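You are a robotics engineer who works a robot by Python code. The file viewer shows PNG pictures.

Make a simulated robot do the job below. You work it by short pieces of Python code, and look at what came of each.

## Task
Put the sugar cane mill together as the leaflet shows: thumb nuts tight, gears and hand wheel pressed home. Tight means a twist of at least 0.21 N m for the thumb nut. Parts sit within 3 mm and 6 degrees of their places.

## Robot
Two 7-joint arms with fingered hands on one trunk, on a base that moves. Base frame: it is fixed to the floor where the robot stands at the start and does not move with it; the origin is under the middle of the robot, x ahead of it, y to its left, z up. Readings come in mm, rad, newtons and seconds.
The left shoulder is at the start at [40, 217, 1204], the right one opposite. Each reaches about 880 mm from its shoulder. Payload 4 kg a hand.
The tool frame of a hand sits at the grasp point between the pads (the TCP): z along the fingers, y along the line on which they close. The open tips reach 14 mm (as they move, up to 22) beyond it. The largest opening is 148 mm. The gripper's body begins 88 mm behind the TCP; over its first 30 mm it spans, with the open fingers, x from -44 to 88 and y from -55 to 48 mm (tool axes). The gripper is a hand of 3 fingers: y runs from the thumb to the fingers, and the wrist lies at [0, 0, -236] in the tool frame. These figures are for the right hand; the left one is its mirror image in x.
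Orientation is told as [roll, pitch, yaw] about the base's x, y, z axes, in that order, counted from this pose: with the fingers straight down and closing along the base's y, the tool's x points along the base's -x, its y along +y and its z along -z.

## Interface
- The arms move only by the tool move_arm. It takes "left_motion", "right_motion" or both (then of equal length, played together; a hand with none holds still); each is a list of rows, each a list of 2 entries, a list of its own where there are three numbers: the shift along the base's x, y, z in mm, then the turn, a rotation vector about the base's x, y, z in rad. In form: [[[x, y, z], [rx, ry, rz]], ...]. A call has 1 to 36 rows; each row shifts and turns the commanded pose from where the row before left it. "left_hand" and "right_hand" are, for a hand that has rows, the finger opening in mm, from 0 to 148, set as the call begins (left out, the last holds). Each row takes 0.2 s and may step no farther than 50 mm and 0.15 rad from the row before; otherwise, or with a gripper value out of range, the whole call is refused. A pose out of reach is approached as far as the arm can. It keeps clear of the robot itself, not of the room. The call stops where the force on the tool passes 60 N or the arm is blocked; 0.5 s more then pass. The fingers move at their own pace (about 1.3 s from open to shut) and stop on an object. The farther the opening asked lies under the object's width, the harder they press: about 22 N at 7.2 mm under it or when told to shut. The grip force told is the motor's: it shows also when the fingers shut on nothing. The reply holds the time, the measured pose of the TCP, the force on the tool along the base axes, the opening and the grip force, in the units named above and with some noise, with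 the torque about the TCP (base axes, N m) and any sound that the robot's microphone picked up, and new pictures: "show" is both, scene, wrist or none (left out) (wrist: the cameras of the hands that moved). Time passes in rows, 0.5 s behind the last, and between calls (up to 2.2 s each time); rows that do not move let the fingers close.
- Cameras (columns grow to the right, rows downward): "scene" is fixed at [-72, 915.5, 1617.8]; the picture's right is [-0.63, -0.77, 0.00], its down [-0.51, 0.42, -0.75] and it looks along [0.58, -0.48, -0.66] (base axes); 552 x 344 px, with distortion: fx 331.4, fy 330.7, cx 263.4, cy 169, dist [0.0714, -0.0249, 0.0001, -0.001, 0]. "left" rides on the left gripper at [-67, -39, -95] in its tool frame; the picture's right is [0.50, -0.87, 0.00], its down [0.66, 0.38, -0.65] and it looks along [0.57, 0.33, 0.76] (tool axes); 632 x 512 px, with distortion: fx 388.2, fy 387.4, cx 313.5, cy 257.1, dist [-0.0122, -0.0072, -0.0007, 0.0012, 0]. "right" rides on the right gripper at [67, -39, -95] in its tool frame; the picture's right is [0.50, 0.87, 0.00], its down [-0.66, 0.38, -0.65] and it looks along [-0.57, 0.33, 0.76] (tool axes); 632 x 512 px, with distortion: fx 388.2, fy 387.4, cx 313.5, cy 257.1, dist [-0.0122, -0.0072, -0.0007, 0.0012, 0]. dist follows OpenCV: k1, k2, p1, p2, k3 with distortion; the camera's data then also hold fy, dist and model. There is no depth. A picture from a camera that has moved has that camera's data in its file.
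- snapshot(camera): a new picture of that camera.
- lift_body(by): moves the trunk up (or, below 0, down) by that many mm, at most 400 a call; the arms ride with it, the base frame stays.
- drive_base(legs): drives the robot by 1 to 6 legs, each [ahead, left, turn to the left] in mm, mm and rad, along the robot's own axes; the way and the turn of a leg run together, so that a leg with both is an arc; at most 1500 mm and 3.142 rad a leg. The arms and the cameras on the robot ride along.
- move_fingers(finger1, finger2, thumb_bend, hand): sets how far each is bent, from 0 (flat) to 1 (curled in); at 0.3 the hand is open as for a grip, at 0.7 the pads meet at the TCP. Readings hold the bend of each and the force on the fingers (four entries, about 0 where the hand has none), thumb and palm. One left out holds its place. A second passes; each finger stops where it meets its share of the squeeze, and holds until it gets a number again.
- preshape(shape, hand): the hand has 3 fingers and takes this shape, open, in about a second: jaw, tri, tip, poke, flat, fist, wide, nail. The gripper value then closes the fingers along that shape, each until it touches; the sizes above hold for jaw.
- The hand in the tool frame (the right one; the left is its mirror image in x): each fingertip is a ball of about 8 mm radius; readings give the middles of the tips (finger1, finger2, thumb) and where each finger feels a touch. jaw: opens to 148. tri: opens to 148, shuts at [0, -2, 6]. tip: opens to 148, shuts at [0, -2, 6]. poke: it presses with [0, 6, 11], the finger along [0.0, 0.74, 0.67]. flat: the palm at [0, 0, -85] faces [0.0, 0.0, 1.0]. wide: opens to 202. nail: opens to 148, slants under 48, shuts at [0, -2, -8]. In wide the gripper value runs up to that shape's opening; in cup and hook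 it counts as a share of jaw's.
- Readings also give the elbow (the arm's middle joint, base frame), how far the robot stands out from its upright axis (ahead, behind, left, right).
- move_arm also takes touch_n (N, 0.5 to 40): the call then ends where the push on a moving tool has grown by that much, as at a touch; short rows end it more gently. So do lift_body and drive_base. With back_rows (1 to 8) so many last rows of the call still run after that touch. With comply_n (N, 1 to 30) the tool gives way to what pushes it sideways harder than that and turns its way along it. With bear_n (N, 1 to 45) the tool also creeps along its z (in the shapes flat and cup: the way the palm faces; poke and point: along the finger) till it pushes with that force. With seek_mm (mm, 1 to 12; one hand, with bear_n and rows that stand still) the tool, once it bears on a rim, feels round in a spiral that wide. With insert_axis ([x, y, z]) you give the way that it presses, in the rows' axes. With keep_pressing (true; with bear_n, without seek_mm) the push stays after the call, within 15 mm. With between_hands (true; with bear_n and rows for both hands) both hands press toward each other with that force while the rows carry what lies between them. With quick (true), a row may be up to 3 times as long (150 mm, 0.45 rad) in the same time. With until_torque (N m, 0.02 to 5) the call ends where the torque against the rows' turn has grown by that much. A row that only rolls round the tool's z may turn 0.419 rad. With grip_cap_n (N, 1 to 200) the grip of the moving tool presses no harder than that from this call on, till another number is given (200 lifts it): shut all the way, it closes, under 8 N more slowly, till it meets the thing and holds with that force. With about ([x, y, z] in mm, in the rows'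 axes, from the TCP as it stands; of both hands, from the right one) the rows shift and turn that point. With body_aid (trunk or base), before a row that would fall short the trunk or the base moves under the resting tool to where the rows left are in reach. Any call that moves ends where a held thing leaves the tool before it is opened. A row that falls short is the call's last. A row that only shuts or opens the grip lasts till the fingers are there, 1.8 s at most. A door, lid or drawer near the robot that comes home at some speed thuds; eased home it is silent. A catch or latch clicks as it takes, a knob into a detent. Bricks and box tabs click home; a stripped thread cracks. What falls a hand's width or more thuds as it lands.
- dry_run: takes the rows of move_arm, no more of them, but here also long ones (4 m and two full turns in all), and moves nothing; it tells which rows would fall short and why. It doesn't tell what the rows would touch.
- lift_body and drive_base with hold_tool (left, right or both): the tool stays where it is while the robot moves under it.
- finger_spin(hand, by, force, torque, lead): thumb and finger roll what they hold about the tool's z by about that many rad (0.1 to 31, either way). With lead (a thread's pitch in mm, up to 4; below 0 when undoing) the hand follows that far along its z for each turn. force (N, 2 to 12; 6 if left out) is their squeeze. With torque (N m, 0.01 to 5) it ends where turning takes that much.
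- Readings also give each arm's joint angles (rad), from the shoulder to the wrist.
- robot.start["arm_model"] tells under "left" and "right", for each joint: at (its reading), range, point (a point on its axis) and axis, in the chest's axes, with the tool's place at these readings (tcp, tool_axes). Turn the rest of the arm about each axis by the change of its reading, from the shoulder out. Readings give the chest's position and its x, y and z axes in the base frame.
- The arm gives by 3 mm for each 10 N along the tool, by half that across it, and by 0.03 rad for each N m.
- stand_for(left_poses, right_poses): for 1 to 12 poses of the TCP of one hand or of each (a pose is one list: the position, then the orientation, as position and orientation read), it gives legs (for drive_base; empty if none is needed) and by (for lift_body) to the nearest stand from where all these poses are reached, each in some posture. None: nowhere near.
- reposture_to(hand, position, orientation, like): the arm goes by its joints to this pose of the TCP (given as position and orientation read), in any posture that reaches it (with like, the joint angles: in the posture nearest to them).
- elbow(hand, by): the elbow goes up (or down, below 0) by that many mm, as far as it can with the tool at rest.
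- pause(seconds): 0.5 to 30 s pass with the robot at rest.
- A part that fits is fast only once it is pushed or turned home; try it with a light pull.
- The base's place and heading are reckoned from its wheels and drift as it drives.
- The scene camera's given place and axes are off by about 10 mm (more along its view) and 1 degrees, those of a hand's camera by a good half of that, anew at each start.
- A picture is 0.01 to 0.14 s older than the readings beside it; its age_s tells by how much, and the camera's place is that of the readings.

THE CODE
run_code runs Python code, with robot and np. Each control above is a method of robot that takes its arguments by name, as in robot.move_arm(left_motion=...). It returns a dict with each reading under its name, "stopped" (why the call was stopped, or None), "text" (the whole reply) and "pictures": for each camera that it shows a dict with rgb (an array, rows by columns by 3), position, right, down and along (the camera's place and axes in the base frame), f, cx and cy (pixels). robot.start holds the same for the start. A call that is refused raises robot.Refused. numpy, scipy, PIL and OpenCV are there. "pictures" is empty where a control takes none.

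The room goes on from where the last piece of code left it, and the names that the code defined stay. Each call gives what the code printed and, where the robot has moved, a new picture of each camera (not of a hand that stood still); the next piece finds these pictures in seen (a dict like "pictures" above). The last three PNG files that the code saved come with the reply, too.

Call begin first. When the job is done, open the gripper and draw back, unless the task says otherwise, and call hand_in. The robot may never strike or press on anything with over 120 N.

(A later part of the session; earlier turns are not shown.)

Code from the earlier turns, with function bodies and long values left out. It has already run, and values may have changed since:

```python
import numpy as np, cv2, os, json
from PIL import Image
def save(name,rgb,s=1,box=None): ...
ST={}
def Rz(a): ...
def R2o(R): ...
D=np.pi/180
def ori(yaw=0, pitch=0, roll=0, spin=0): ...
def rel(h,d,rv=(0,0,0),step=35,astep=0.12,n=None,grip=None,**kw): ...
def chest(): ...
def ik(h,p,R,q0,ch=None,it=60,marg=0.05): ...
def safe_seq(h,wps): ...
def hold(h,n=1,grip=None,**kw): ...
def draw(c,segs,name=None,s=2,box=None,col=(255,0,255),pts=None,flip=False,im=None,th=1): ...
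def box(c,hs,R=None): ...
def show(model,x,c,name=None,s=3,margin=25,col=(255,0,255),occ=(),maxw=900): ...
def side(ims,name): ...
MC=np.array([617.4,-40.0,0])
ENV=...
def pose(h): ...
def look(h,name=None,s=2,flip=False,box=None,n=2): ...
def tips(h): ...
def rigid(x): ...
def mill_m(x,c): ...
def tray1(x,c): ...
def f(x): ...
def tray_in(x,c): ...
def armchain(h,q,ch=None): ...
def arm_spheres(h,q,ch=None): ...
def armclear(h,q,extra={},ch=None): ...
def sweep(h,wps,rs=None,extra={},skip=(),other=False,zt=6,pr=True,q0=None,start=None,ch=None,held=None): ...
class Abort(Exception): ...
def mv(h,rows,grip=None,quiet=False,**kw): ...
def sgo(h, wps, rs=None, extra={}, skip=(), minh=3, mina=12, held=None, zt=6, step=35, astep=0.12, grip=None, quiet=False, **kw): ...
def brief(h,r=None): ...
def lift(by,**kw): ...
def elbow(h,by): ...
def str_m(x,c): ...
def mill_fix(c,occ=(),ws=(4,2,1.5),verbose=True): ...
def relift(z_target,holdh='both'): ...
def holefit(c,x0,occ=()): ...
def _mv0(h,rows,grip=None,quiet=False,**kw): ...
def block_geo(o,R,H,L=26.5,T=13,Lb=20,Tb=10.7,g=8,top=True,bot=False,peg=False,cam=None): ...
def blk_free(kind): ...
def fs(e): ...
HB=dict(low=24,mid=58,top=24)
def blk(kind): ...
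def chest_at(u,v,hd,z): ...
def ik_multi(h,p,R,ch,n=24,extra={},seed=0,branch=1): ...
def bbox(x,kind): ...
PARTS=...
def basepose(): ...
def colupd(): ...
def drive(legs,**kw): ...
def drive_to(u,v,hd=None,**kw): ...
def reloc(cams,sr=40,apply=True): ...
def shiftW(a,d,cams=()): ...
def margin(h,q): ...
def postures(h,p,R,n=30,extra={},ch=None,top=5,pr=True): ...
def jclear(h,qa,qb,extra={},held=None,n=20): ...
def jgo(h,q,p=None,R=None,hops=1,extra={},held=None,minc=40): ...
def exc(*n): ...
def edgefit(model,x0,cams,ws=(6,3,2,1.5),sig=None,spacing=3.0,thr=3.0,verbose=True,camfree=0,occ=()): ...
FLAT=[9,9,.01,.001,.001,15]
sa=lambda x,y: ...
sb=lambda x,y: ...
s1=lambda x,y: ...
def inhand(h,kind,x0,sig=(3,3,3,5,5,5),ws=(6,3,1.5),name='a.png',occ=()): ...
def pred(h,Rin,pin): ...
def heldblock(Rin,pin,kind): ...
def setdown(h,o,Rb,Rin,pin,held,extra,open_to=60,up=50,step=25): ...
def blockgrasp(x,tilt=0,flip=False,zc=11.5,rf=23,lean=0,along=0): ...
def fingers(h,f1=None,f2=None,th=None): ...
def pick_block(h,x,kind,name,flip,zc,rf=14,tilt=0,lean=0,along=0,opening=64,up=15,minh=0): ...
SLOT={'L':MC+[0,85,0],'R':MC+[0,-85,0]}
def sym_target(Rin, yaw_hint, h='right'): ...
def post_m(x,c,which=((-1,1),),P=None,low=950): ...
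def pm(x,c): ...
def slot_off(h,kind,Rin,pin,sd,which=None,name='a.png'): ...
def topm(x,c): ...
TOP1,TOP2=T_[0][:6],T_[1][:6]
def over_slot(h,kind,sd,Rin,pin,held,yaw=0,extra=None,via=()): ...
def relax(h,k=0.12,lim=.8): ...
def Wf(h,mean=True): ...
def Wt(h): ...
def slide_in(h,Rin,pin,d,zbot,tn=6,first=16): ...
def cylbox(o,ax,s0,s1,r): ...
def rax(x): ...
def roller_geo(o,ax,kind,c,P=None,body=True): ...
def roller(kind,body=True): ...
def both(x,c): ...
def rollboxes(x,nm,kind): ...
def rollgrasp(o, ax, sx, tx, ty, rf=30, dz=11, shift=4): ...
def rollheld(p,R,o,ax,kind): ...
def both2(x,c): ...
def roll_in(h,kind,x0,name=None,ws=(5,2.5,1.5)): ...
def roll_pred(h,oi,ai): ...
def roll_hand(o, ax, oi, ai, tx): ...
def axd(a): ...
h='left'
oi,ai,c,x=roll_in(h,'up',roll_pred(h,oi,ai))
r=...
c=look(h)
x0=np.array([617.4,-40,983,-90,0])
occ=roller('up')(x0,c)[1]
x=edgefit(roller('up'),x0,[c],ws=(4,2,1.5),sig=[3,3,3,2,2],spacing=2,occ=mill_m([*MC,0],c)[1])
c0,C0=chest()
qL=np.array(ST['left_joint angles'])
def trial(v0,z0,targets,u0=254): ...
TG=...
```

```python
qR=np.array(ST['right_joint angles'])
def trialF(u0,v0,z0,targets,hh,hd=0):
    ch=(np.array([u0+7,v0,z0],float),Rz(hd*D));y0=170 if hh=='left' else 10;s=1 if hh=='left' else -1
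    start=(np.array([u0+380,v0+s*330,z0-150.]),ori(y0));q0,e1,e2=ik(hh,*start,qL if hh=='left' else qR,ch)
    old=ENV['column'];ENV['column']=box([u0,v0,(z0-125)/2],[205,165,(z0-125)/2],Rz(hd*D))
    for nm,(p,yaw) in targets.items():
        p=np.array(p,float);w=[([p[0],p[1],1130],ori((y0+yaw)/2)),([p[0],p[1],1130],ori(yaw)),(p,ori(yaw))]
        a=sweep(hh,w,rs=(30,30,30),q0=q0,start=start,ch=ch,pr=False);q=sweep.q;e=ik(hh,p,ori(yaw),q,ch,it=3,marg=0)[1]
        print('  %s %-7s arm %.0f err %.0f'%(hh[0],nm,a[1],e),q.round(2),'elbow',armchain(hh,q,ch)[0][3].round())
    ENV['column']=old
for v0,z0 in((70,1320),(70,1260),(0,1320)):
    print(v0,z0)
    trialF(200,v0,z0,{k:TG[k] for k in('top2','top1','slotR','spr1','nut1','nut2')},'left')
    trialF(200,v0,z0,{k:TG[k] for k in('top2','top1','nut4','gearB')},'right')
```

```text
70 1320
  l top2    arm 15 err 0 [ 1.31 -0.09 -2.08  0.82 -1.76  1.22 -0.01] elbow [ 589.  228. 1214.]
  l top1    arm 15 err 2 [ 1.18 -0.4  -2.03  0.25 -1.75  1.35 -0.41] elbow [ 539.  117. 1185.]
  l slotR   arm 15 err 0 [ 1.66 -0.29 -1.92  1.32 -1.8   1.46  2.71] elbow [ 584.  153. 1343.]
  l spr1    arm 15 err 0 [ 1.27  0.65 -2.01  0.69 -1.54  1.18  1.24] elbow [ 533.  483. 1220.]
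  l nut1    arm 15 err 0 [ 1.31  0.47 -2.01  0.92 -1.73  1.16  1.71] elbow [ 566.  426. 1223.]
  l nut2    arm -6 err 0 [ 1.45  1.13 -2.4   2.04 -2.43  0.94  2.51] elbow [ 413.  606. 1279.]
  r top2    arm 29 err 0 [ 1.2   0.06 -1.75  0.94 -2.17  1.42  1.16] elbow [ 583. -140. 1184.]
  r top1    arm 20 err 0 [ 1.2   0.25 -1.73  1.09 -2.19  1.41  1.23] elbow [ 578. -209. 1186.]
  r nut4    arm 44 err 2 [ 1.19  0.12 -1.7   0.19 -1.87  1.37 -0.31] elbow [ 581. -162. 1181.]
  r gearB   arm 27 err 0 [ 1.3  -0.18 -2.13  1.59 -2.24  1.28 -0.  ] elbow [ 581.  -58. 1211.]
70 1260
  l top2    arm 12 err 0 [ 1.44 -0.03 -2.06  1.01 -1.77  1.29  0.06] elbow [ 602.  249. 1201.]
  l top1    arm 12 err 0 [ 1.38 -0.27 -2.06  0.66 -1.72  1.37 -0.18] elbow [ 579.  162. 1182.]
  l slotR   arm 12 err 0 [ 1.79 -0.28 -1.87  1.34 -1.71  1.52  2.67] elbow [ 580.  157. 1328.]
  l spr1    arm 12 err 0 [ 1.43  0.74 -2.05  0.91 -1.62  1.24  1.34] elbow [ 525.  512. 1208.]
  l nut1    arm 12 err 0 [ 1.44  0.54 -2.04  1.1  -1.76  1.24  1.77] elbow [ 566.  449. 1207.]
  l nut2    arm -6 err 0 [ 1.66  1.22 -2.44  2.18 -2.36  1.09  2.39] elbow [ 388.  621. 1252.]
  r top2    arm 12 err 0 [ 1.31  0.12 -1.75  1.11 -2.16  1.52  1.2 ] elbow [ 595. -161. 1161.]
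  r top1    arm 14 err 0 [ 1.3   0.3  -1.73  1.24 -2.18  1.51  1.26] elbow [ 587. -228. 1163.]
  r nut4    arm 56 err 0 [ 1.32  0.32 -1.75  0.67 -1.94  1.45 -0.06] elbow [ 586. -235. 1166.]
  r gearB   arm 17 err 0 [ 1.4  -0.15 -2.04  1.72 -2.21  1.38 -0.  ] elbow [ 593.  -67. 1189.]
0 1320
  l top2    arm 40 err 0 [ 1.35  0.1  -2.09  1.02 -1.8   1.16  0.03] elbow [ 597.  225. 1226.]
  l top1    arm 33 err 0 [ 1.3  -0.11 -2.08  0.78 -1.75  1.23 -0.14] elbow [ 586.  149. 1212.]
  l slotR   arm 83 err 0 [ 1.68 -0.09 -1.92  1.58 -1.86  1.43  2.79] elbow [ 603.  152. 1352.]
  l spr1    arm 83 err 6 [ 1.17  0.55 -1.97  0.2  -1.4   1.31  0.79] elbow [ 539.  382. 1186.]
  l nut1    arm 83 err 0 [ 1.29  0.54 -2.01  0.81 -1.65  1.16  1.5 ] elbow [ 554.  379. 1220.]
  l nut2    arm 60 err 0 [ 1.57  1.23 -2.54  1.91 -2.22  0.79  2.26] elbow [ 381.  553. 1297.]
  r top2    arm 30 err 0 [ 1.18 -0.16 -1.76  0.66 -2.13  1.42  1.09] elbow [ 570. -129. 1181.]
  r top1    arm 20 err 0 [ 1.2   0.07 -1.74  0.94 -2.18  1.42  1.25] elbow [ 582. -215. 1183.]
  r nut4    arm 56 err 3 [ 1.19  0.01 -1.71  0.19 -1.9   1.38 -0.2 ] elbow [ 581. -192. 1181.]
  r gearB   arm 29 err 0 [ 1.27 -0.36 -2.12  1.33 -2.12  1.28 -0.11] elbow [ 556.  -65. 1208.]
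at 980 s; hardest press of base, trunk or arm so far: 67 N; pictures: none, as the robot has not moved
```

```python
print(ENV['house'],armclear('left',ST['left_joint angles']),ST['stands out'])
drive_to(199,-20)
cs=[look('left'),look('right')];z=reloc(cs,sr=40);print(basepose());colupd()
cs=[look('left'),look('right')]
for c in cs: edgefit(mill_m,[*MC,0],[c],ws=(5,3,1.5),sig=[3,3,3,.3])
```

```text
(array([ 800., 1000., 1000.]), array([400., 310., 400.]), array([[1., 0., 0.],
       [0., 1., 0.],
       [0., 0., 1.]])) (119.8, 'house', 8) [474.0, 276.0, 617.0, 604.0]
base [202.9 -22.3   2.1] None []
reloc n [108, 106] shift [ 0.   0.5 -0.4] rot deg 0.11 med 0.11 view dev 1.3
(np.float64(202.978423227668), np.float64(-22.94486373320742), np.float64(2.249421940103061))
fit [618.17 -41.29   0.84   0.03] n/med px [(91, 0.19)]
fit [618.14 -39.81  -4.56   0.07] n/med px [(253, 0.37)]
at 982 s; hardest press of base, trunk or arm so far: 67 N; pictures: scene, right, left
```

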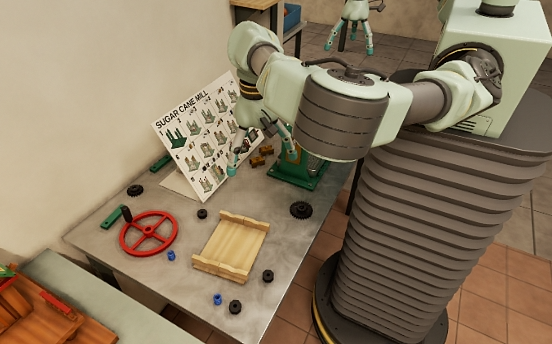

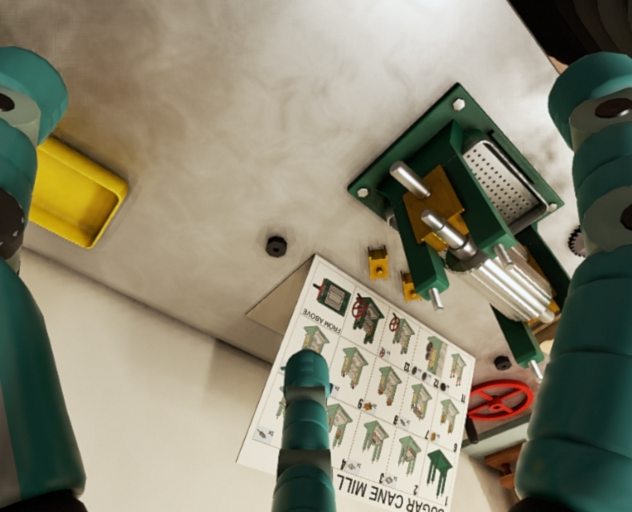

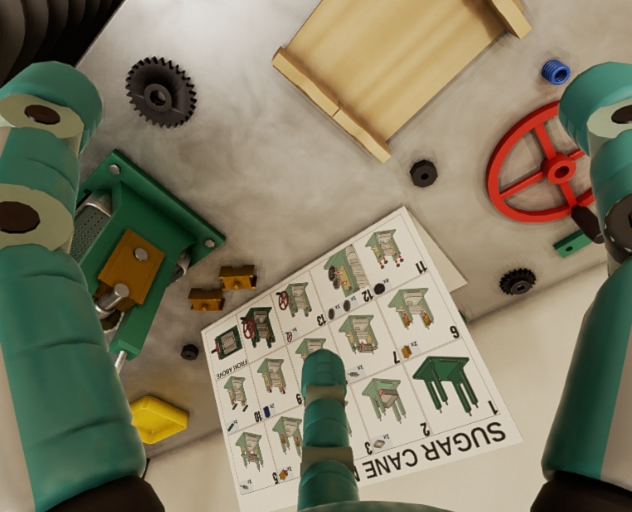

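```python
def pick_block2(h,x,kind,name,flip,zc,rf=14,up=15,pre=(.6,.6,.51),minh=0,via=None):
    p,R,rs=blockgrasp(x,0,flip,zc,rf,0,0);hh=HB[kind]-zc+(10 if kind=='top' else 0)+22
    fingers(h,*pre)
    sgo(h,[(p+[0,0,hh],R)],extra=PARTS,quiet=True,step=25)
    c=look(h);x=edgefit(blk(kind),x,[c],ws=(10,5,2.5,1.5),sig=FLAT,spacing=1.5,thr=2);im=show(blk(kind),x,c,s=3,maxw=500)
    if edgefit.stat[0][1]>0.6: Image.fromarray(im).save('a.png');raise Abort('poor fit')
    p,R,rs=blockgrasp(x,0,flip,zc,rf,0,0)
    r=sgo(h,[(p+[0,0,hh-12],R),(p,R)],extra=exc(name),minh=minh,step=6,touch_n=4,quiet=True)
    if np.linalg.norm(pose(h)[0]-p)>3: raise Abort('blocked')
    fingers(h,.69,.69,.62);hold(h,2,quiet=True)
    rel(h,[0,0,up],step=4,quiet=True);hold(h,3);tips(h)
    Rin,pin,c,x2=inhand(h,kind,x+[0,0,up,0,0,0],name=None);side([im,show(blk(kind),x2,c,s=3,maxw=500)],'a.png')
    PARTS.pop(name,None);return Rin,pin
h='left'
p,R,rs=blockgrasp(TOP2,0,False,14,14)
w=[([680,200,1150],ori(110)),(p+[0,0,290],R)]
sweep(h,w+[(p,R)],rs=(26,26,43),extra=exc('top2'),other=True);print(sweep.q,safe_seq(h,w+[(p,R)]))
sgo(h,w,grip=50,extra=PARTS)
Rin,pin_=pick_block2(h,TOP2,'top','top2',False,14);held=heldblock(Rin,pin_,'top')
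```

```text
hand (139.0, 'stud11', 'f2', 1.0) arm (93.7, 'house', 8) other 399 
  hand (87.1, 'stud11', 'f2', 0.75) arm (211.4, 'house', 8) other 284 
  hand (5.5, 'table', 'f1', 1.0) arm (40.0, 'post11', 22) other 265 
[ 1.339  0.077 -2.103  0.973 -1.768  1.16  -0.045] every row is in reach
l t=987 p=[ 756.5   51.2 1130.6] o=[ 0.1 -0.3 54.9] F=[-0.3  0.1 -0.5] T=[ 0.05 -0.   -0.06] gap=50.6 gf=0.1 ff=[0.  0.1 0.  0. ] q=[ 1.9   0.21 -2.01  1.36 -1.63  1.55 -0.08]
  tips r [26.4 26.2 42.4] z [6.5 5.2 5.2] bend [0.6, 0.6, 0.51] {}
fit [764.27  42.4  821.     0.     0.    54.6 ] n/med px [(179, 0.46)]
  tips r [19.5 20.1 24. ] z [10.2 10.7  6.7] bend [0.63, 0.63, 0.62] {'left_touch': [[-14.2, 8.0, 9.3], [12.9, 7.8, 10.6], [0.1, -19.3, 7.2]]}
l t=998 p=[752.4  50.5 856. ] o=[ 0.1  0.1 54.7] F=[ 0.1 -0.6 -2. ] T=[ 0.    0.   -0.01] gap=25.0 gf=15.8 ff=[ 7.9  7.3 15.   0.1] q=[ 1.38  0.11 -2.09  1.09 -1.81  1.18  0.03]
  tips r [19.5 19.2 22.1] z [10.2  9.9  7.4] bend [0.62, 0.62, 0.62] {'left_touch': [[-14.1, 8.4, 9.0], [14.1, 8.8, 10.3], [-0.6, -19.5, 7.1]]}
fit [763.57  42.46 835.76  -0.44   0.68  55.57] n/med px [(93, 0.44)]
at 998 s; hardest press of base, trunk or arm so far: 67 N; pictures: scene, left, a.png
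```

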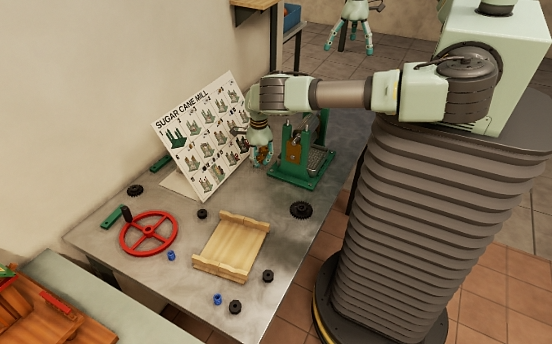

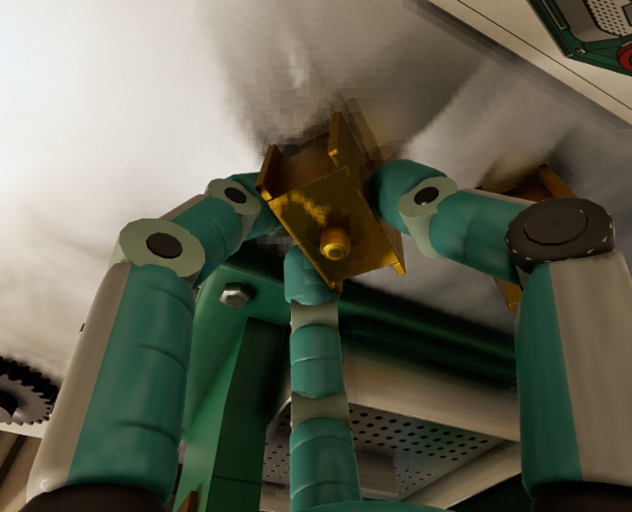

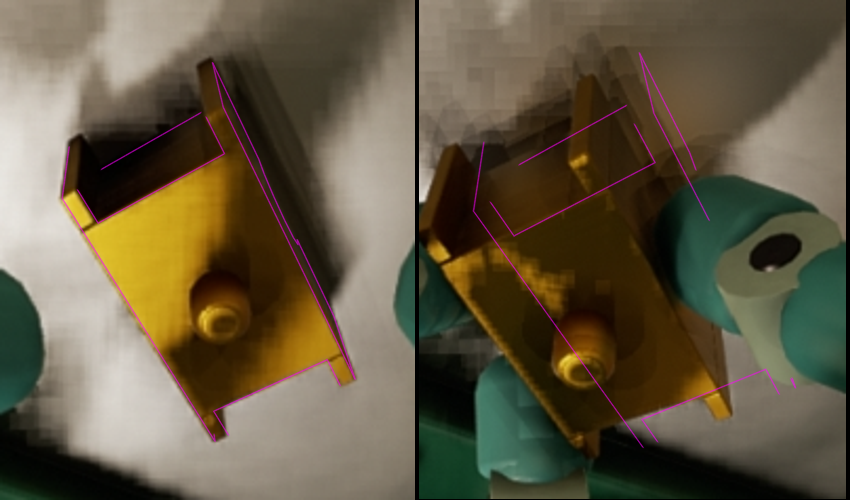

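```python
fingers(h,None,None,.66);brief(h)
p,R=pose(h);x0=pred(h,Rin,pin_);pi0=pin_.copy();pi0[1]=-5.3;pi0[0]=0
Rin,pin_,c,x=inhand(h,'top',pred(h,Rin,pi0),ws=(8,4,2,1.5));held=heldblock(Rin,pin_,'top');print(pin_)
```

```text
tips r [19.5 20.2 23.3] z [10.2 10.3  9.7] bend [0.62, 0.62, 0.66] {'left_touch': [[-13.8, 8.6, 9.9], [13.2, 9.5, 10.3], [0.1, -17.8, 10.0]]}
l t=999 p=[752.5  50.4 856. ] o=[ 0.1  0.1 54.7] F=[ 0.   0.6 -2. ] T=[-0.01  0.04  0.  ] gap=24.9 gf=16.9 ff=[ 8.5  8.2 16.7  0. ] q=[ 1.38  0.11 -2.09  1.09 -1.81  1.18  0.03]
fit [756.89  49.48 835.07   1.21  -1.25  53.27] n/med px [(165, 0.21)]
[-1.822 -4.152 20.883]
at 999 s; hardest press of base, trunk or arm so far: 67 N; pictures: scene, a.png
```

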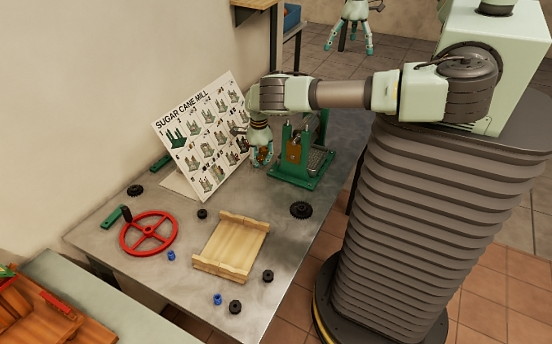

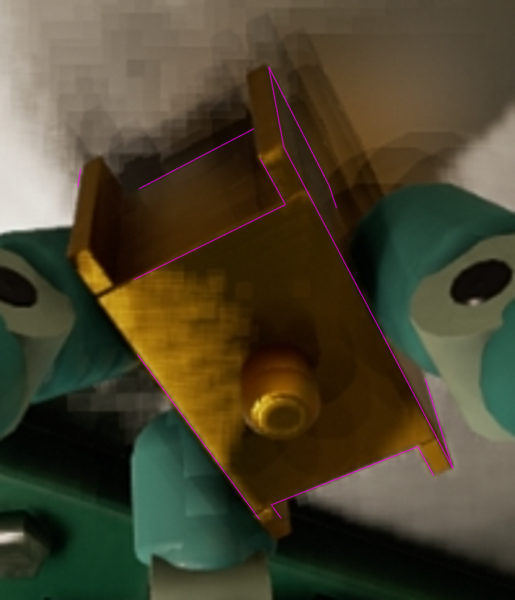

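```python
hold(h,1,0,quiet=True,grip_cap_n=200);hold(h,5);tips(h)
t=np.array(ST[h+'_fingertips']);pi0=pin_.copy();pi0[1]=(t[0,1]+t[1,1])/4+t[2,1]/2+2.6
Rin,pin_,c,x=inhand(h,'top',pred(h,Rin,pi0),ws=(8,4,2,1.5));held=heldblock(Rin,pin_,'top');print(pin_)
```

```text
l t=1001 p=[752.5  50.4 856. ] o=[ 0.1  0.1 54.7] F=[-0.4  0.2 -1.6] T=[-0.    0.02  0.03] gap=6.7 gf=21.7 ff=[23.3 24.6 37.1  0.1] q=[ 1.38  0.11 -2.09  1.09 -1.81  1.18  0.03]
  tips r [11.4 11.3 26.3] z [ 6.2  6.6 10. ] bend [0.68, 0.69, 0.64] {'left_touch': [[-5.4, 5.9, 6.0], [4.6, 6.0, 8.2], [-0.2, -21.5, 10.1]]}
fit [758.75  47.23 834.87  -0.55   0.52  53.82] n/med px [(122, 0.42)]
[-1.06  -6.974 21.075]
at 1001 s; hardest press of base, trunk or arm so far: 67 N; pictures: scene, left, a.png
```

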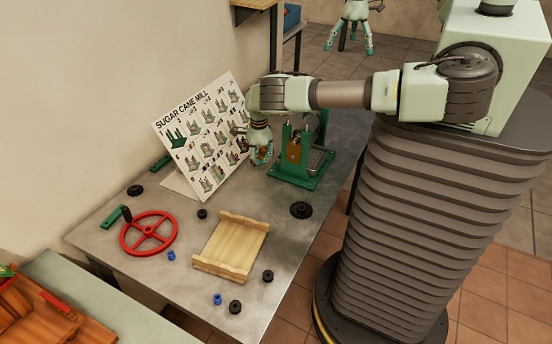

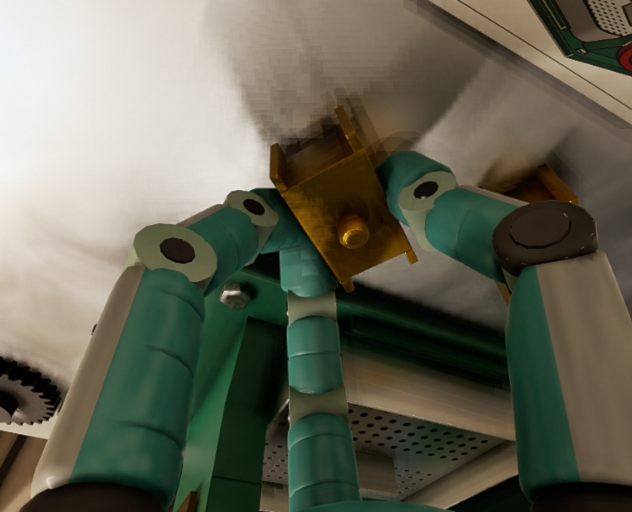

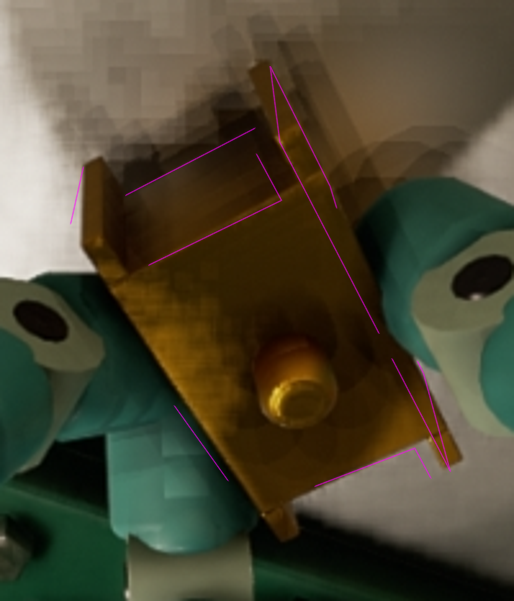

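```python
p,R=pose(h);sgo(h,[([p[0],p[1],1120],R)],extra=PARTS,held=held,step=20,quiet=True)
sgo(h,[([700,45,1120],ori(0))],extra=PARTS,held=held,step=20,quiet=True);hold(h,1,quiet=True)
c=look(h);save('a.png',c['rgb'],5,(250,80,450,320))
def mfit(model,x0,cams,spread,n=8,ws=(6,3,1.5),seed=0,**kw):
    rng=np.random.default_rng(seed);out=[]
    for i in range(n):
        xi=np.array(x0,float)+(rng.normal(size=len(x0))*spread if i else 0)
        x=edgefit(model,xi,cams,ws=ws,verbose=False,**kw);st=edgefit.stat;sc=sum(a/(b+.25) for a,b in st);out.append((sc,x,st))
    out.sort(key=lambda a:-a[0])
    for o in out[:3]: print('  %.0f'%o[0],o[1].round(2),o[2])
    return out[0][1]
x=mfit(blk('top'),pred(h,Rin,pin_+[0,-2,0]),[c],[1.5,1.5,1.5,2,2,2],sig=(3,3,3,5,5,5),spacing=1.2,thr=2)
show(blk('top'),x,c,'b.png',s=4);
```

```text
370 [ 701.42   37.8  1099.62    5.35    0.48   -1.5 ] [(159, 0.18)]
  368 [ 701.42   37.8  1099.63    5.36    0.57   -1.49] [(162, 0.19)]
  365 [ 701.42   37.81 1099.62    5.39    0.48   -1.51] [(157, 0.18)]
at 1009 s; hardest press of base, trunk or arm so far: 67 N; pictures: scene, left, a.png, b.png
```

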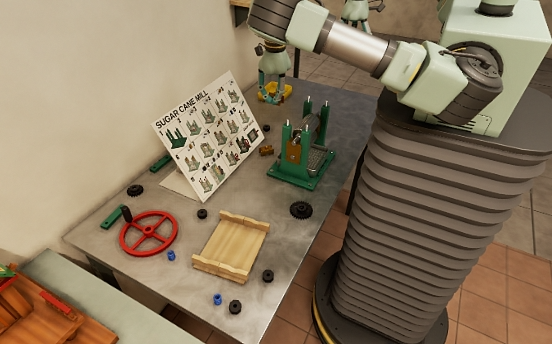

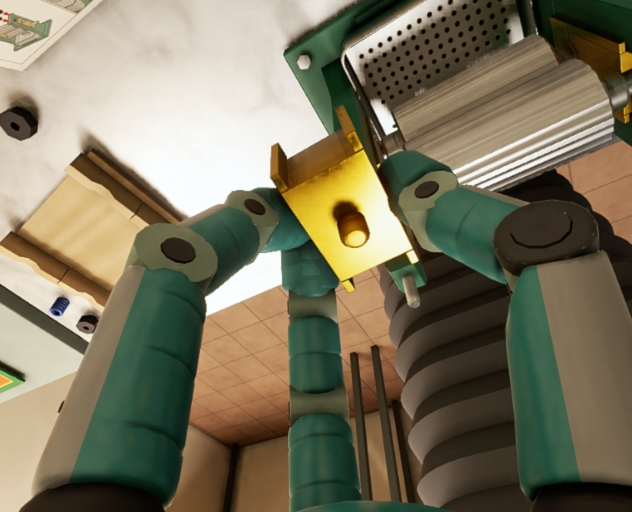

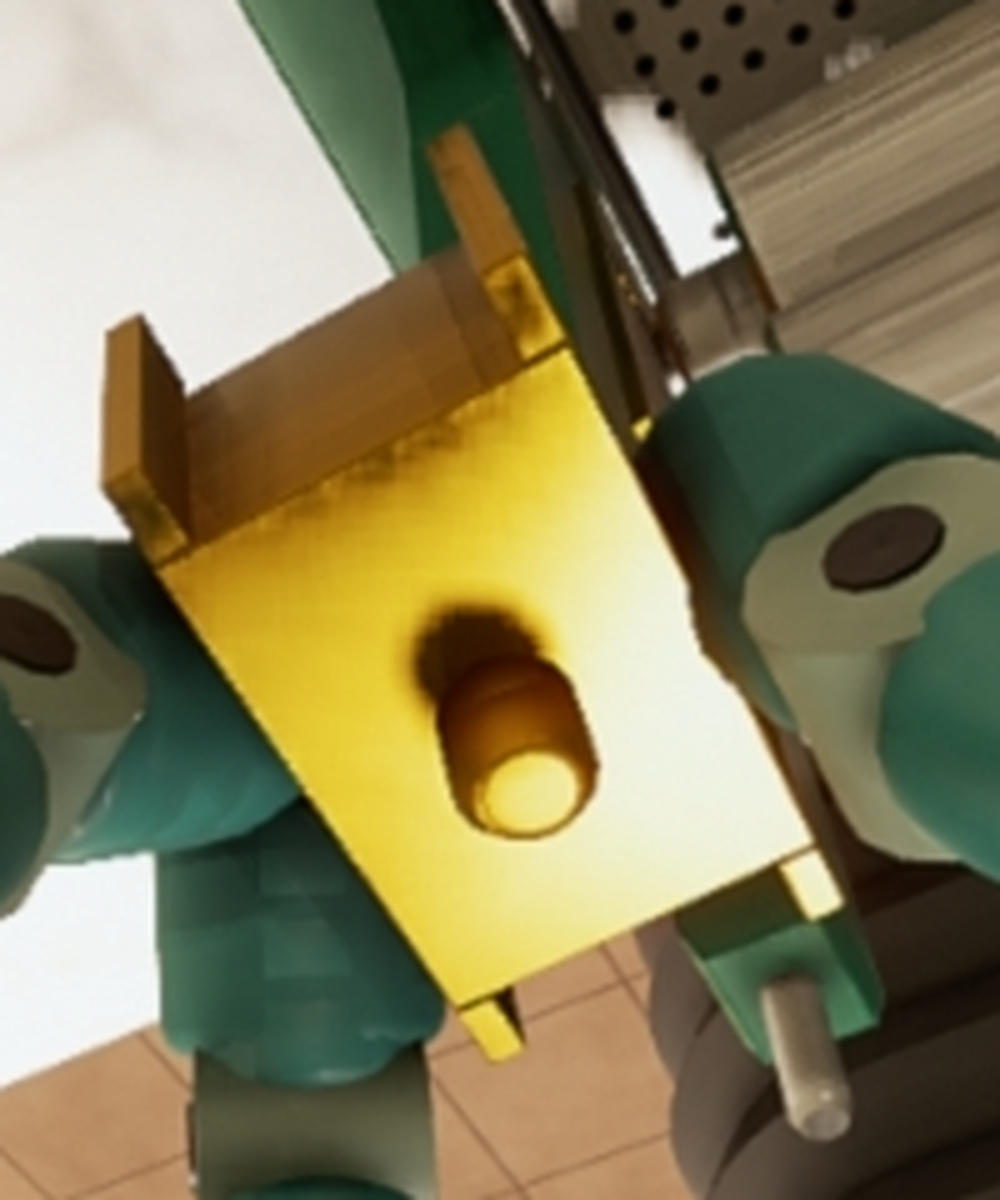

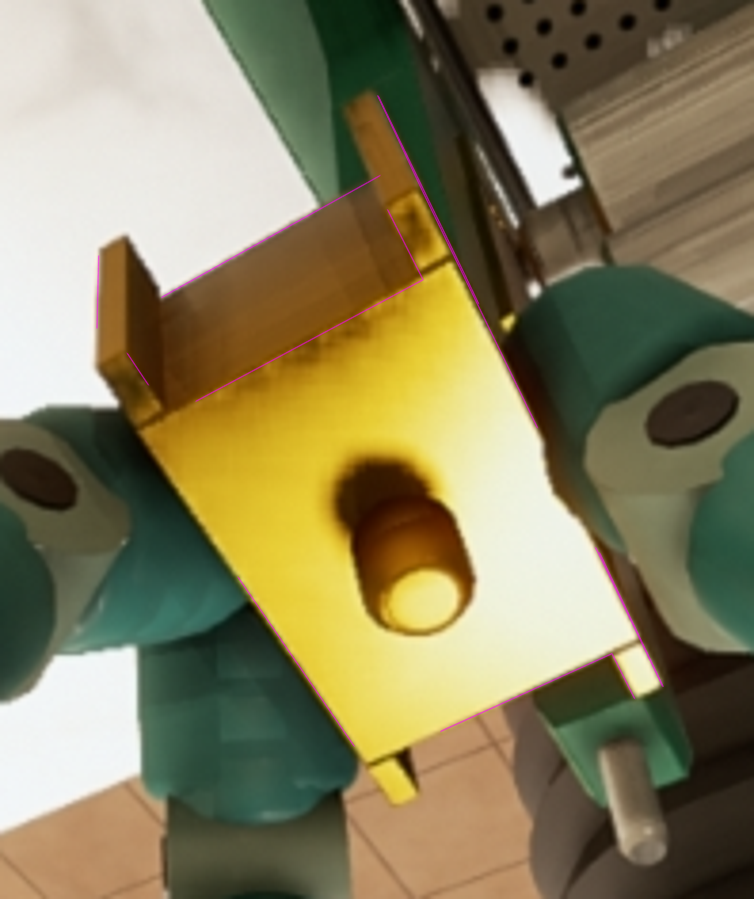

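```python
p,R=c['tcp'];o,Rb=rigid(x);Rin,pin_=R.T@Rb,R.T@(o-p);held=heldblock(Rin,pin_,'top')
Rin,pin_,held=over_slot(h,'top','L',Rin,pin_,held)
d,x,xp,c=slot_off(h,'top',Rin,pin_,'L',which=((1,1),))
p,R=pose(h)
for zb in(1012,1006,1000,994): print(zb,end='');sweep(h,[(p+[d[0],d[1],zb-x[2]],R)],rs=(26,26,36),skip=('post','stud','blocks'))
```

```text
fit [ 617.74   45.39 1082.57    0.24    0.46   -0.03] n/med px [(158, 0.23)]
fit [ 618.16   45.92 1041.71   -0.23   -0.02    0.46] n/med px [(161, 0.26)]
fit [615.74 -39.72  -1.17   0.06] n/med px [(244, 0.32)]
offset [-2.42 -0.64] height over post 7.9 ang [-0.2 -0.   0.5]
1012  hand (11.5, 'rup1', 'th', 1.0) arm (147.4, 'stud-11', 22)  
1006  hand (5.7, 'rup1', 'th', 1.0) arm (141.5, 'stud-11', 22)  
1000  hand (0.2, 'rup1', 'th', 1.0) arm (135.6, 'stud-11', 22)  
994  hand (-3.9, 'rup1', 'th', 1.0) arm (129.7, 'stud-11', 22)
at 1013 s; hardest press of base, trunk or arm so far: 67 N; pictures: scene, left, a.png
```

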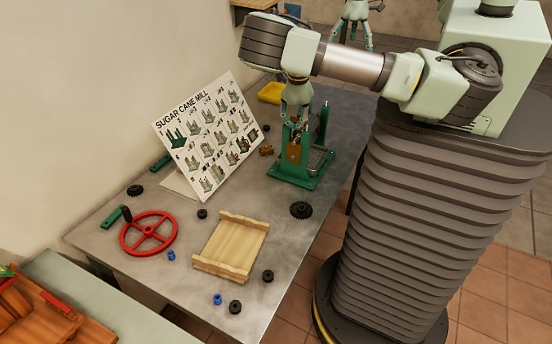

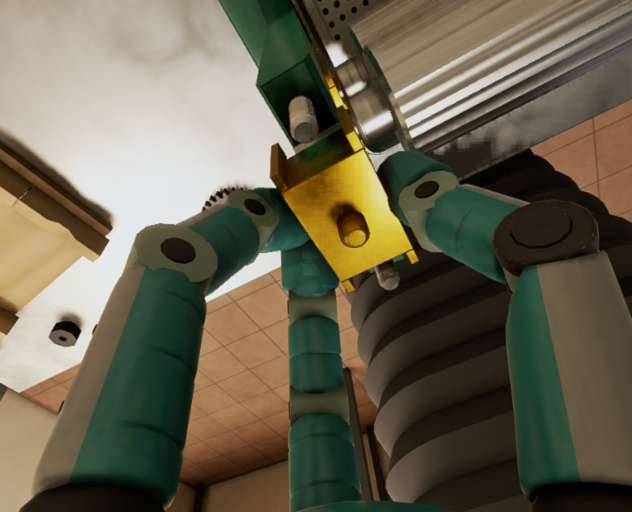

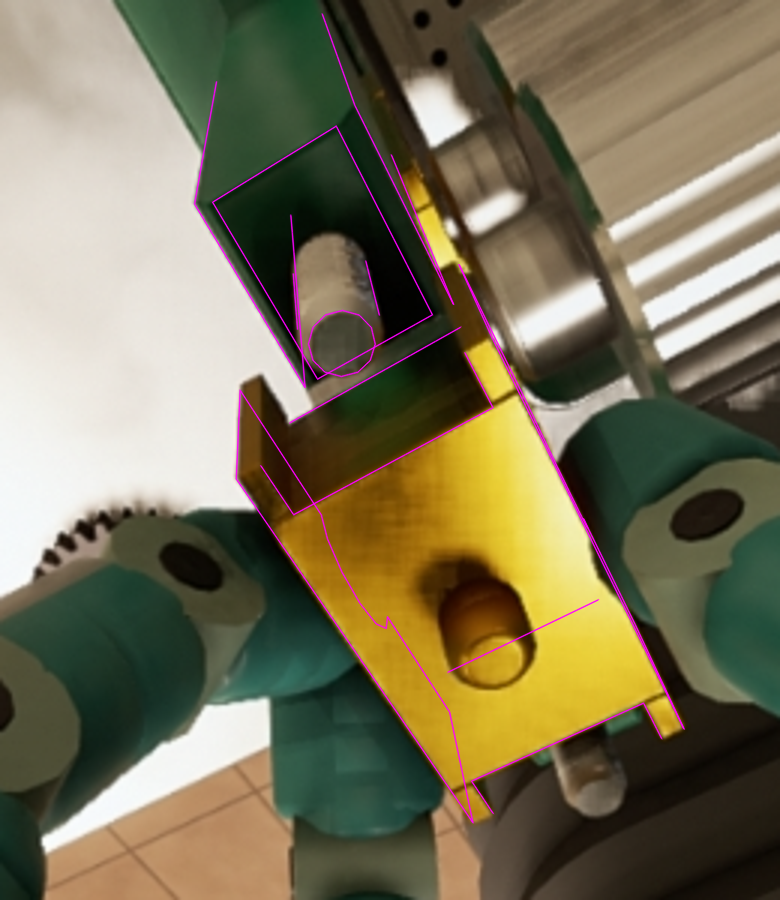

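```python
rel(h,[-2.2,-.6,-2],n=2,quiet=True);hold(h,2,quiet=True);slot_off.x=[616,-39.7,0,0]
d,x,xp,c=slot_off(h,'top',Rin,pin_,'L',which=((1,1),))
if np.abs(d).max()<1.5: ok=slide_in(h,Rin,pin_,d*.7,1003)
```

```text
fit [ 616.16   45.72 1039.52    0.47    0.12    0.67] n/med px [(159, 0.23)]
fit [615.55 -40.12  -1.76   0.02] n/med px [(255, 0.34)]
offset [-0.62 -0.84] height over post 6.3 ang [0.5 0.1 0.7]
z [ 615.8   45.1 1023.1] F [ 1.3 -0.  -1.9] T [ 0.01 -0.05  0.  ]
z [ 616.    45.1 1003.1] F [ 0.7  0.7 -1.6] T [-0.   -0.01 -0.01]
at 1021 s; hardest press of base, trunk or arm so far: 67 N; pictures: scene, left, a.png
```

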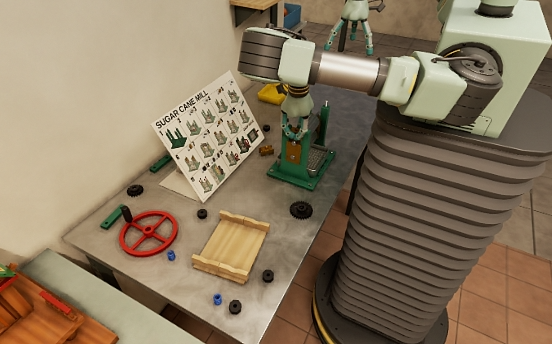

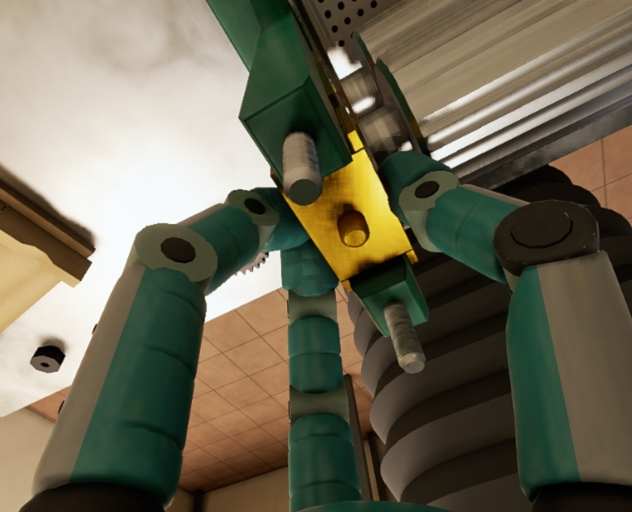

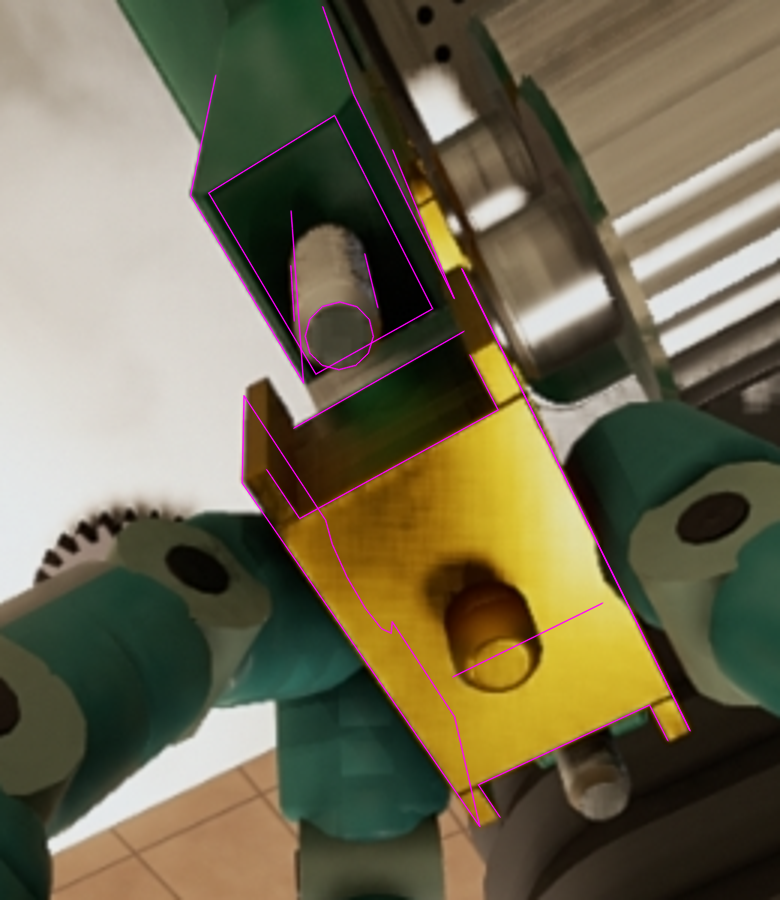

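```python
fingers(h,.585,.585,.545);brief(h)
r=rel(h,[0,0,30],step=6,touch_n=6,quiet=True);r=rel(h,[0,0,70],step=15,touch_n=8,quiet=True)
p,R,rs=blockgrasp(TOP1,0,False,14,14)
sgo(h,[([690,10,1130],ori(20))],grip=110,extra=PARTS,quiet=True)
c=look(h);dm=mill_fix(c)
x=edgefit(blk('top'),[617.4,45,983,0,0,0],[c],ws=(4,2,1.5),sig=[1,1,10,1,1,1],occ=mill_m([*MC,0],c)[1],spacing=1.2)
show(blk('top'),x,c,'b.png',s=4)
w=[(p+[0,0,290],R)]
sweep(h,w+[(p,R)],rs=(40,40,40),extra=exc('top1'),other=True);print(sweep.q,safe_seq(h,w+[(p,R)]))
```

```text
tips r [30.8 29.1 37.8] z [5.9 6.5 5.6] bend [0.58, 0.58, 0.54] {}
l t=1022 p=[ 614.4   54.1 1022.8] o=[-5.4 -0.9  1.8] F=[ 0.2  0.2 -0.2] T=[-0.    0.02  0.  ] gap=44.6 gf=0.1 ff=[0.1 0.  0.  0.1] q=[ 1.76  0.4  -2.04  2.04 -1.95  1.23 -0.3 ]
fit [616.57 -39.75  -1.31   0.02] n/med px [(290, 0.32)]
fit [617.71  45.12 984.73  -0.84   0.1    0.17] n/med px [(139, 0.34)]
  hand (59.7, 'stud11', 'f2', 0.0) arm (247.2, 'stud11', 22) other 211 
  hand (1.0, 'plate', 'f2', 1.0) arm (31.7, 'stud11', 16) other 195 
[ 1.291 -0.116 -2.083  0.755 -1.749  1.222 -0.195] every row is in reach
at 1028 s; hardest press of base, trunk or arm so far: 67 N; pictures: scene, left, b.png
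```

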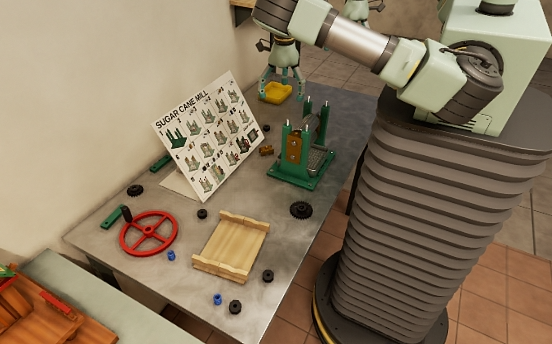

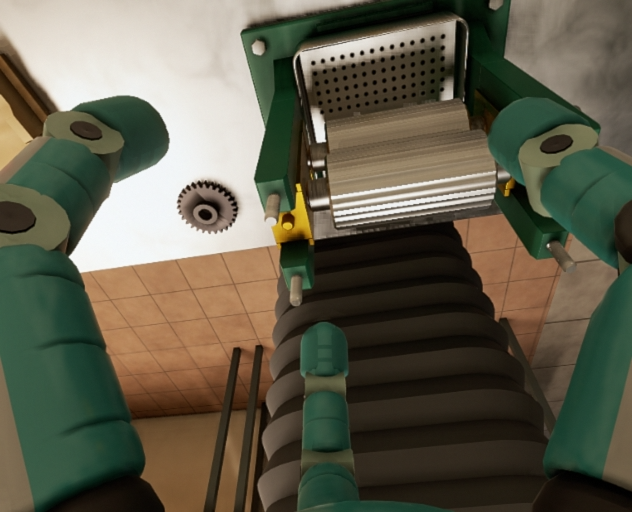

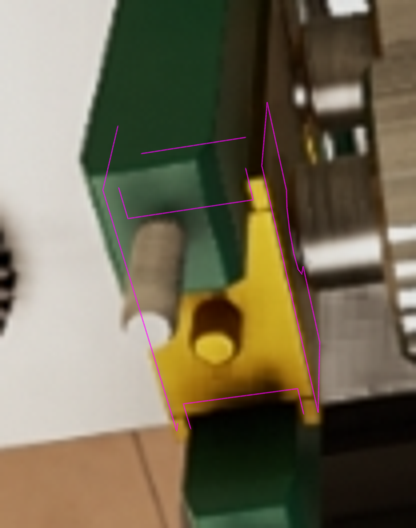

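```python
def pick_block2(h,x,kind,name,flip,zc,rf=14,up=15,pre=(.6,.6,.51),minh=0):
    p,R,rs=blockgrasp(x,0,flip,zc,rf,0,0);hh=HB[kind]-zc+(10 if kind=='top' else 0)+22
    fingers(h,*pre)
    sgo(h,[(p+[0,0,hh],R)],extra=PARTS,quiet=True,step=25)
    c=look(h);x=edgefit(blk(kind),x,[c],ws=(10,5,2.5,1.5),sig=FLAT,spacing=1.5,thr=2);im=show(blk(kind),x,c,s=3,maxw=500)
    if edgefit.stat[0][1]>0.6: Image.fromarray(im).save('a.png');raise Abort('poor fit')
    p,R,rs=blockgrasp(x,0,flip,zc,rf,0,0)
    r=sgo(h,[(p+[0,0,hh-12],R),(p,R)],extra=exc(name),minh=minh,step=6,touch_n=4,quiet=True)
    if np.linalg.norm(pose(h)[0]-p)>3: raise Abort('blocked')
    hold(h,1,0,quiet=True,grip_cap_n=200);hold(h,4,quiet=True)
    rel(h,[0,0,up],step=4,quiet=True);hold(h,3);tips(h)
    t=np.array(ST[h+'_fingertips']);p,R=pose(h);o,Rb=rigid(x+[0,0,up,0,0,0]);Rin,pin=R.T@Rb,R.T@(o-p);pin[1]=(t[0,1]+t[1,1])/4+t[2,1]/2+2.6
    Image.fromarray(im).save('a.png');PARTS.pop(name,None);return Rin,pin
sgo(h,w,grip=50,extra=PARTS,quiet=True)
Rin,pin_=pick_block2(h,TOP1-[2.5,0,0,0,0,0],'top','top1',False,14.5);held=heldblock(Rin,pin_,'top')
p,R=pose(h);sgo(h,[([p[0],p[1],1120],R)],extra=PARTS,held=held,step=20,quiet=True)
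sgo(h,[([690,-100,1120],ori(0))],extra=PARTS,held=held,step=20,quiet=True);hold(h,1,quiet=True)
c=look(h);x=mfit(blk('top'),pred(h,Rin,pin_),[c],[1.5,1.5,1.5,2,2,2],sig=(3,3,3,5,5,5),spacing=1.2,thr=2)
show(blk('top'),x,c,'b.png',s=4);
p,R=c['tcp'];o,Rb=rigid(x);Rin,pin_=R.T@Rb,R.T@(o-p);held=heldblock(Rin,pin_,'top');print(pin_)
```

```text
tips r [26.6 26.  43.2] z [4.8 6.9 5.4] bend [0.6, 0.6, 0.51] {}
fit [765.33 -34.07 821.     0.     0.    48.88] n/med px [(179, 0.48)]
l t=1042 p=[754.1 -24.6 856.5] o=[ 0.   0.  49.1] F=[-0.2 -0.2 -1.8] T=[0.03 0.04 0.03] gap=27.2 gf=22.5 ff=[ 0.1  0.  19.8  0. ] q=[ 1.35 -0.07 -2.09  0.91 -1.78  1.22 -0.08]
  tips r [ 6.4  4.5 35.3] z [4.9 5.  4.5] bend [0.71, 0.71, 0.55] {'left_touch': [None, None, [0.3, -29.7, 4.6]]}
  239 [ 687.49 -114.12 1097.59    2.82    3.64    1.97] [(160, 0.42)]
  234 [ 692.03 -112.63 1101.93   -0.88   -0.7    -0.54] [(124, 0.28)]
  225 [ 689.55 -114.94 1099.57    2.57    0.03    0.19] [(151, 0.42)]
[  1.917 -13.883  22.295]
at 1050 s; hardest press of base, trunk or arm so far: 67 N; pictures: scene, left, a.png, b.png
```

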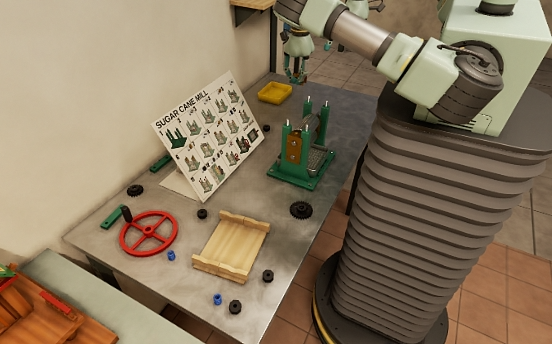

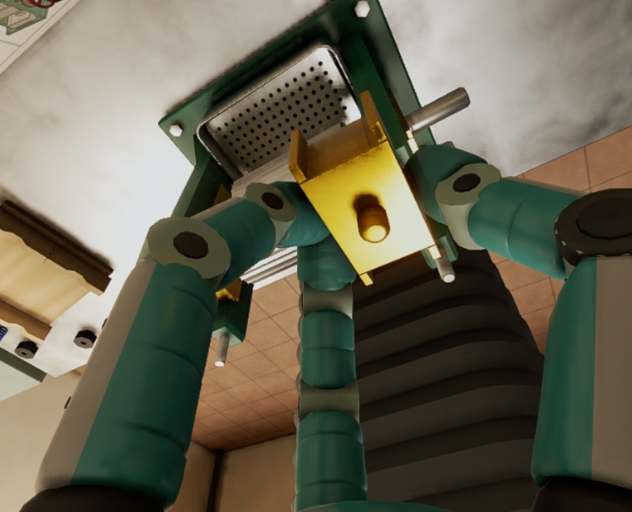

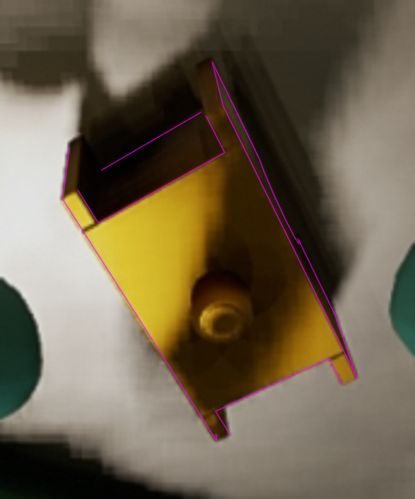

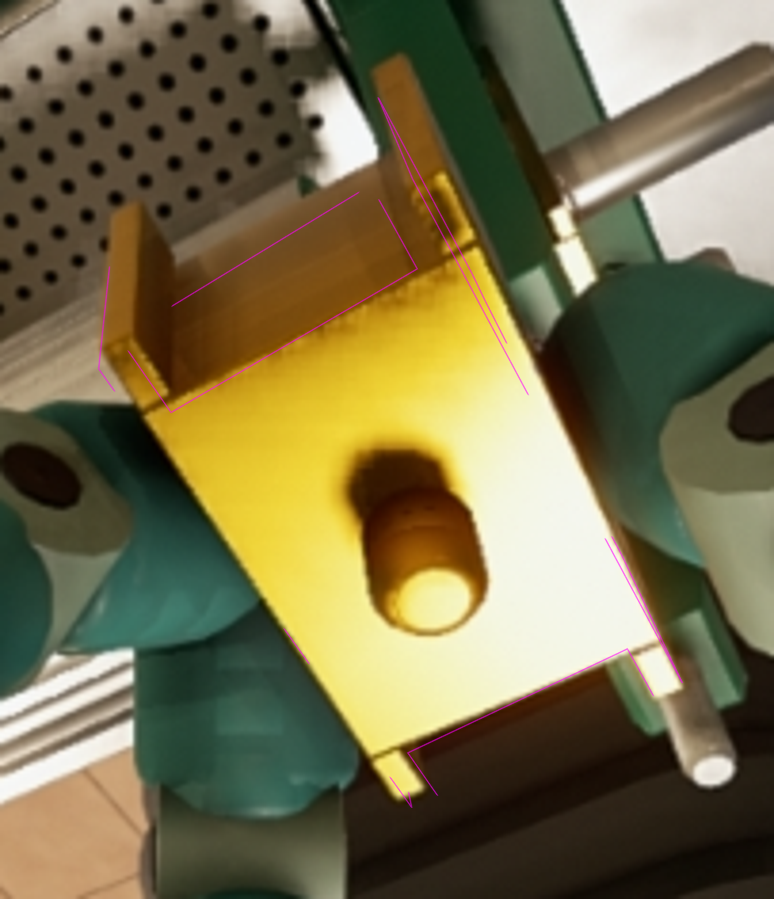

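```python
R0_=pose(h)[1];Rin0=np.round(Rin)
x=mfit(blk('top'),pred(h,Rin0,np.array([0,-16.3,19.])),[c],[1,1,1.5,2,2,1.5],n=14,sig=(3,3,3,5,5,5),spacing=1.2,thr=2,ws=(8,4,2,1.5))
show(blk('top'),x,c,'b.png',s=4);
p,R=c['tcp'];o,Rb=rigid(x);Rin,pin_=R.T@Rb,R.T@(o-p);held=heldblock(Rin,pin_,'top');print(pin_)
```

```text
404 [ 692.05 -116.42 1102.05    0.26   -0.77   -1.29] [(190, 0.22)]
  402 [ 692.59 -116.29 1102.52    1.06   -3.39   -1.81] [(189, 0.22)]
  394 [ 692.56 -116.32 1102.49    0.91   -3.34   -1.75] [(189, 0.23)]
[ -2.66  -16.173  17.843]
at 1050 s; hardest press of base, trunk or arm so far: 67 N; pictures: b.png
```

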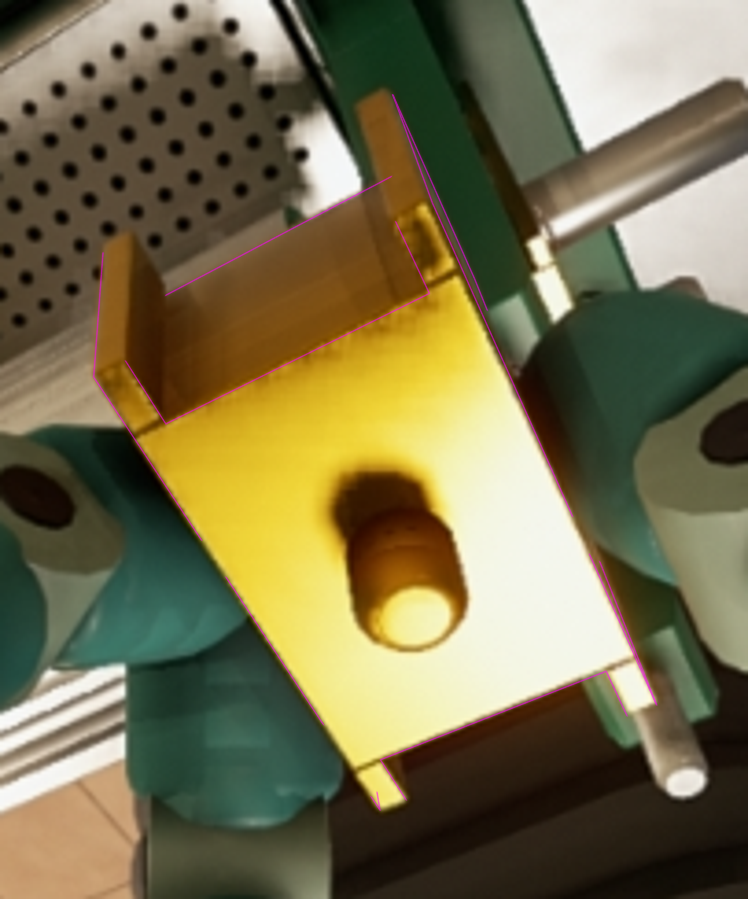

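```python
SLOT0=dict(SLOT);SLOT['R']=np.array([615.6,-126.])
Rin,pin_,held=over_slot(h,'top','R',Rin,pin_,held);SLOT.update(SLOT0)
d,x,xp,c=slot_off(h,'top',Rin,pin_,'R',which=((1,-1),))
p,R=pose(h)
for zb in(1012,1006,1000,994): print(zb,end='');sweep(h,[(p+[d[0],d[1],zb-x[2]],R)],rs=(20,20,42),skip=('post','stud','blocks'))
```

```text
fit [ 616.08 -124.74 1082.56    1.12    0.02   -0.26] n/med px [(192, 0.28)]
fit [ 615.74 -124.59 1042.32    0.31    0.31    0.38] n/med px [(186, 0.23)]
fit [616.08 -39.81  -0.74   0.19] n/med px [(256, 0.35)]
offset [ 0.34 -0.22] height over post 8.1 ang [0.3 0.3 0.4]
1012  hand (6.6, 'rup1', 'f1', 1.0) arm (145.8, 'stud-1-1', 22)  
1006  hand (1.7, 'rup1', 'f1', 1.0) arm (139.9, 'stud-1-1', 22)  
1000  hand (-2.4, 'rup4', 'f1', 1.0) arm (134.0, 'stud-1-1', 22)  
994  hand (-4.7, 'rup4', 'f1', 1.0) arm (128.1, 'stud-1-1', 22)
at 1054 s; hardest press of base, trunk or arm so far: 67 N; pictures: scene, left, a.png
```

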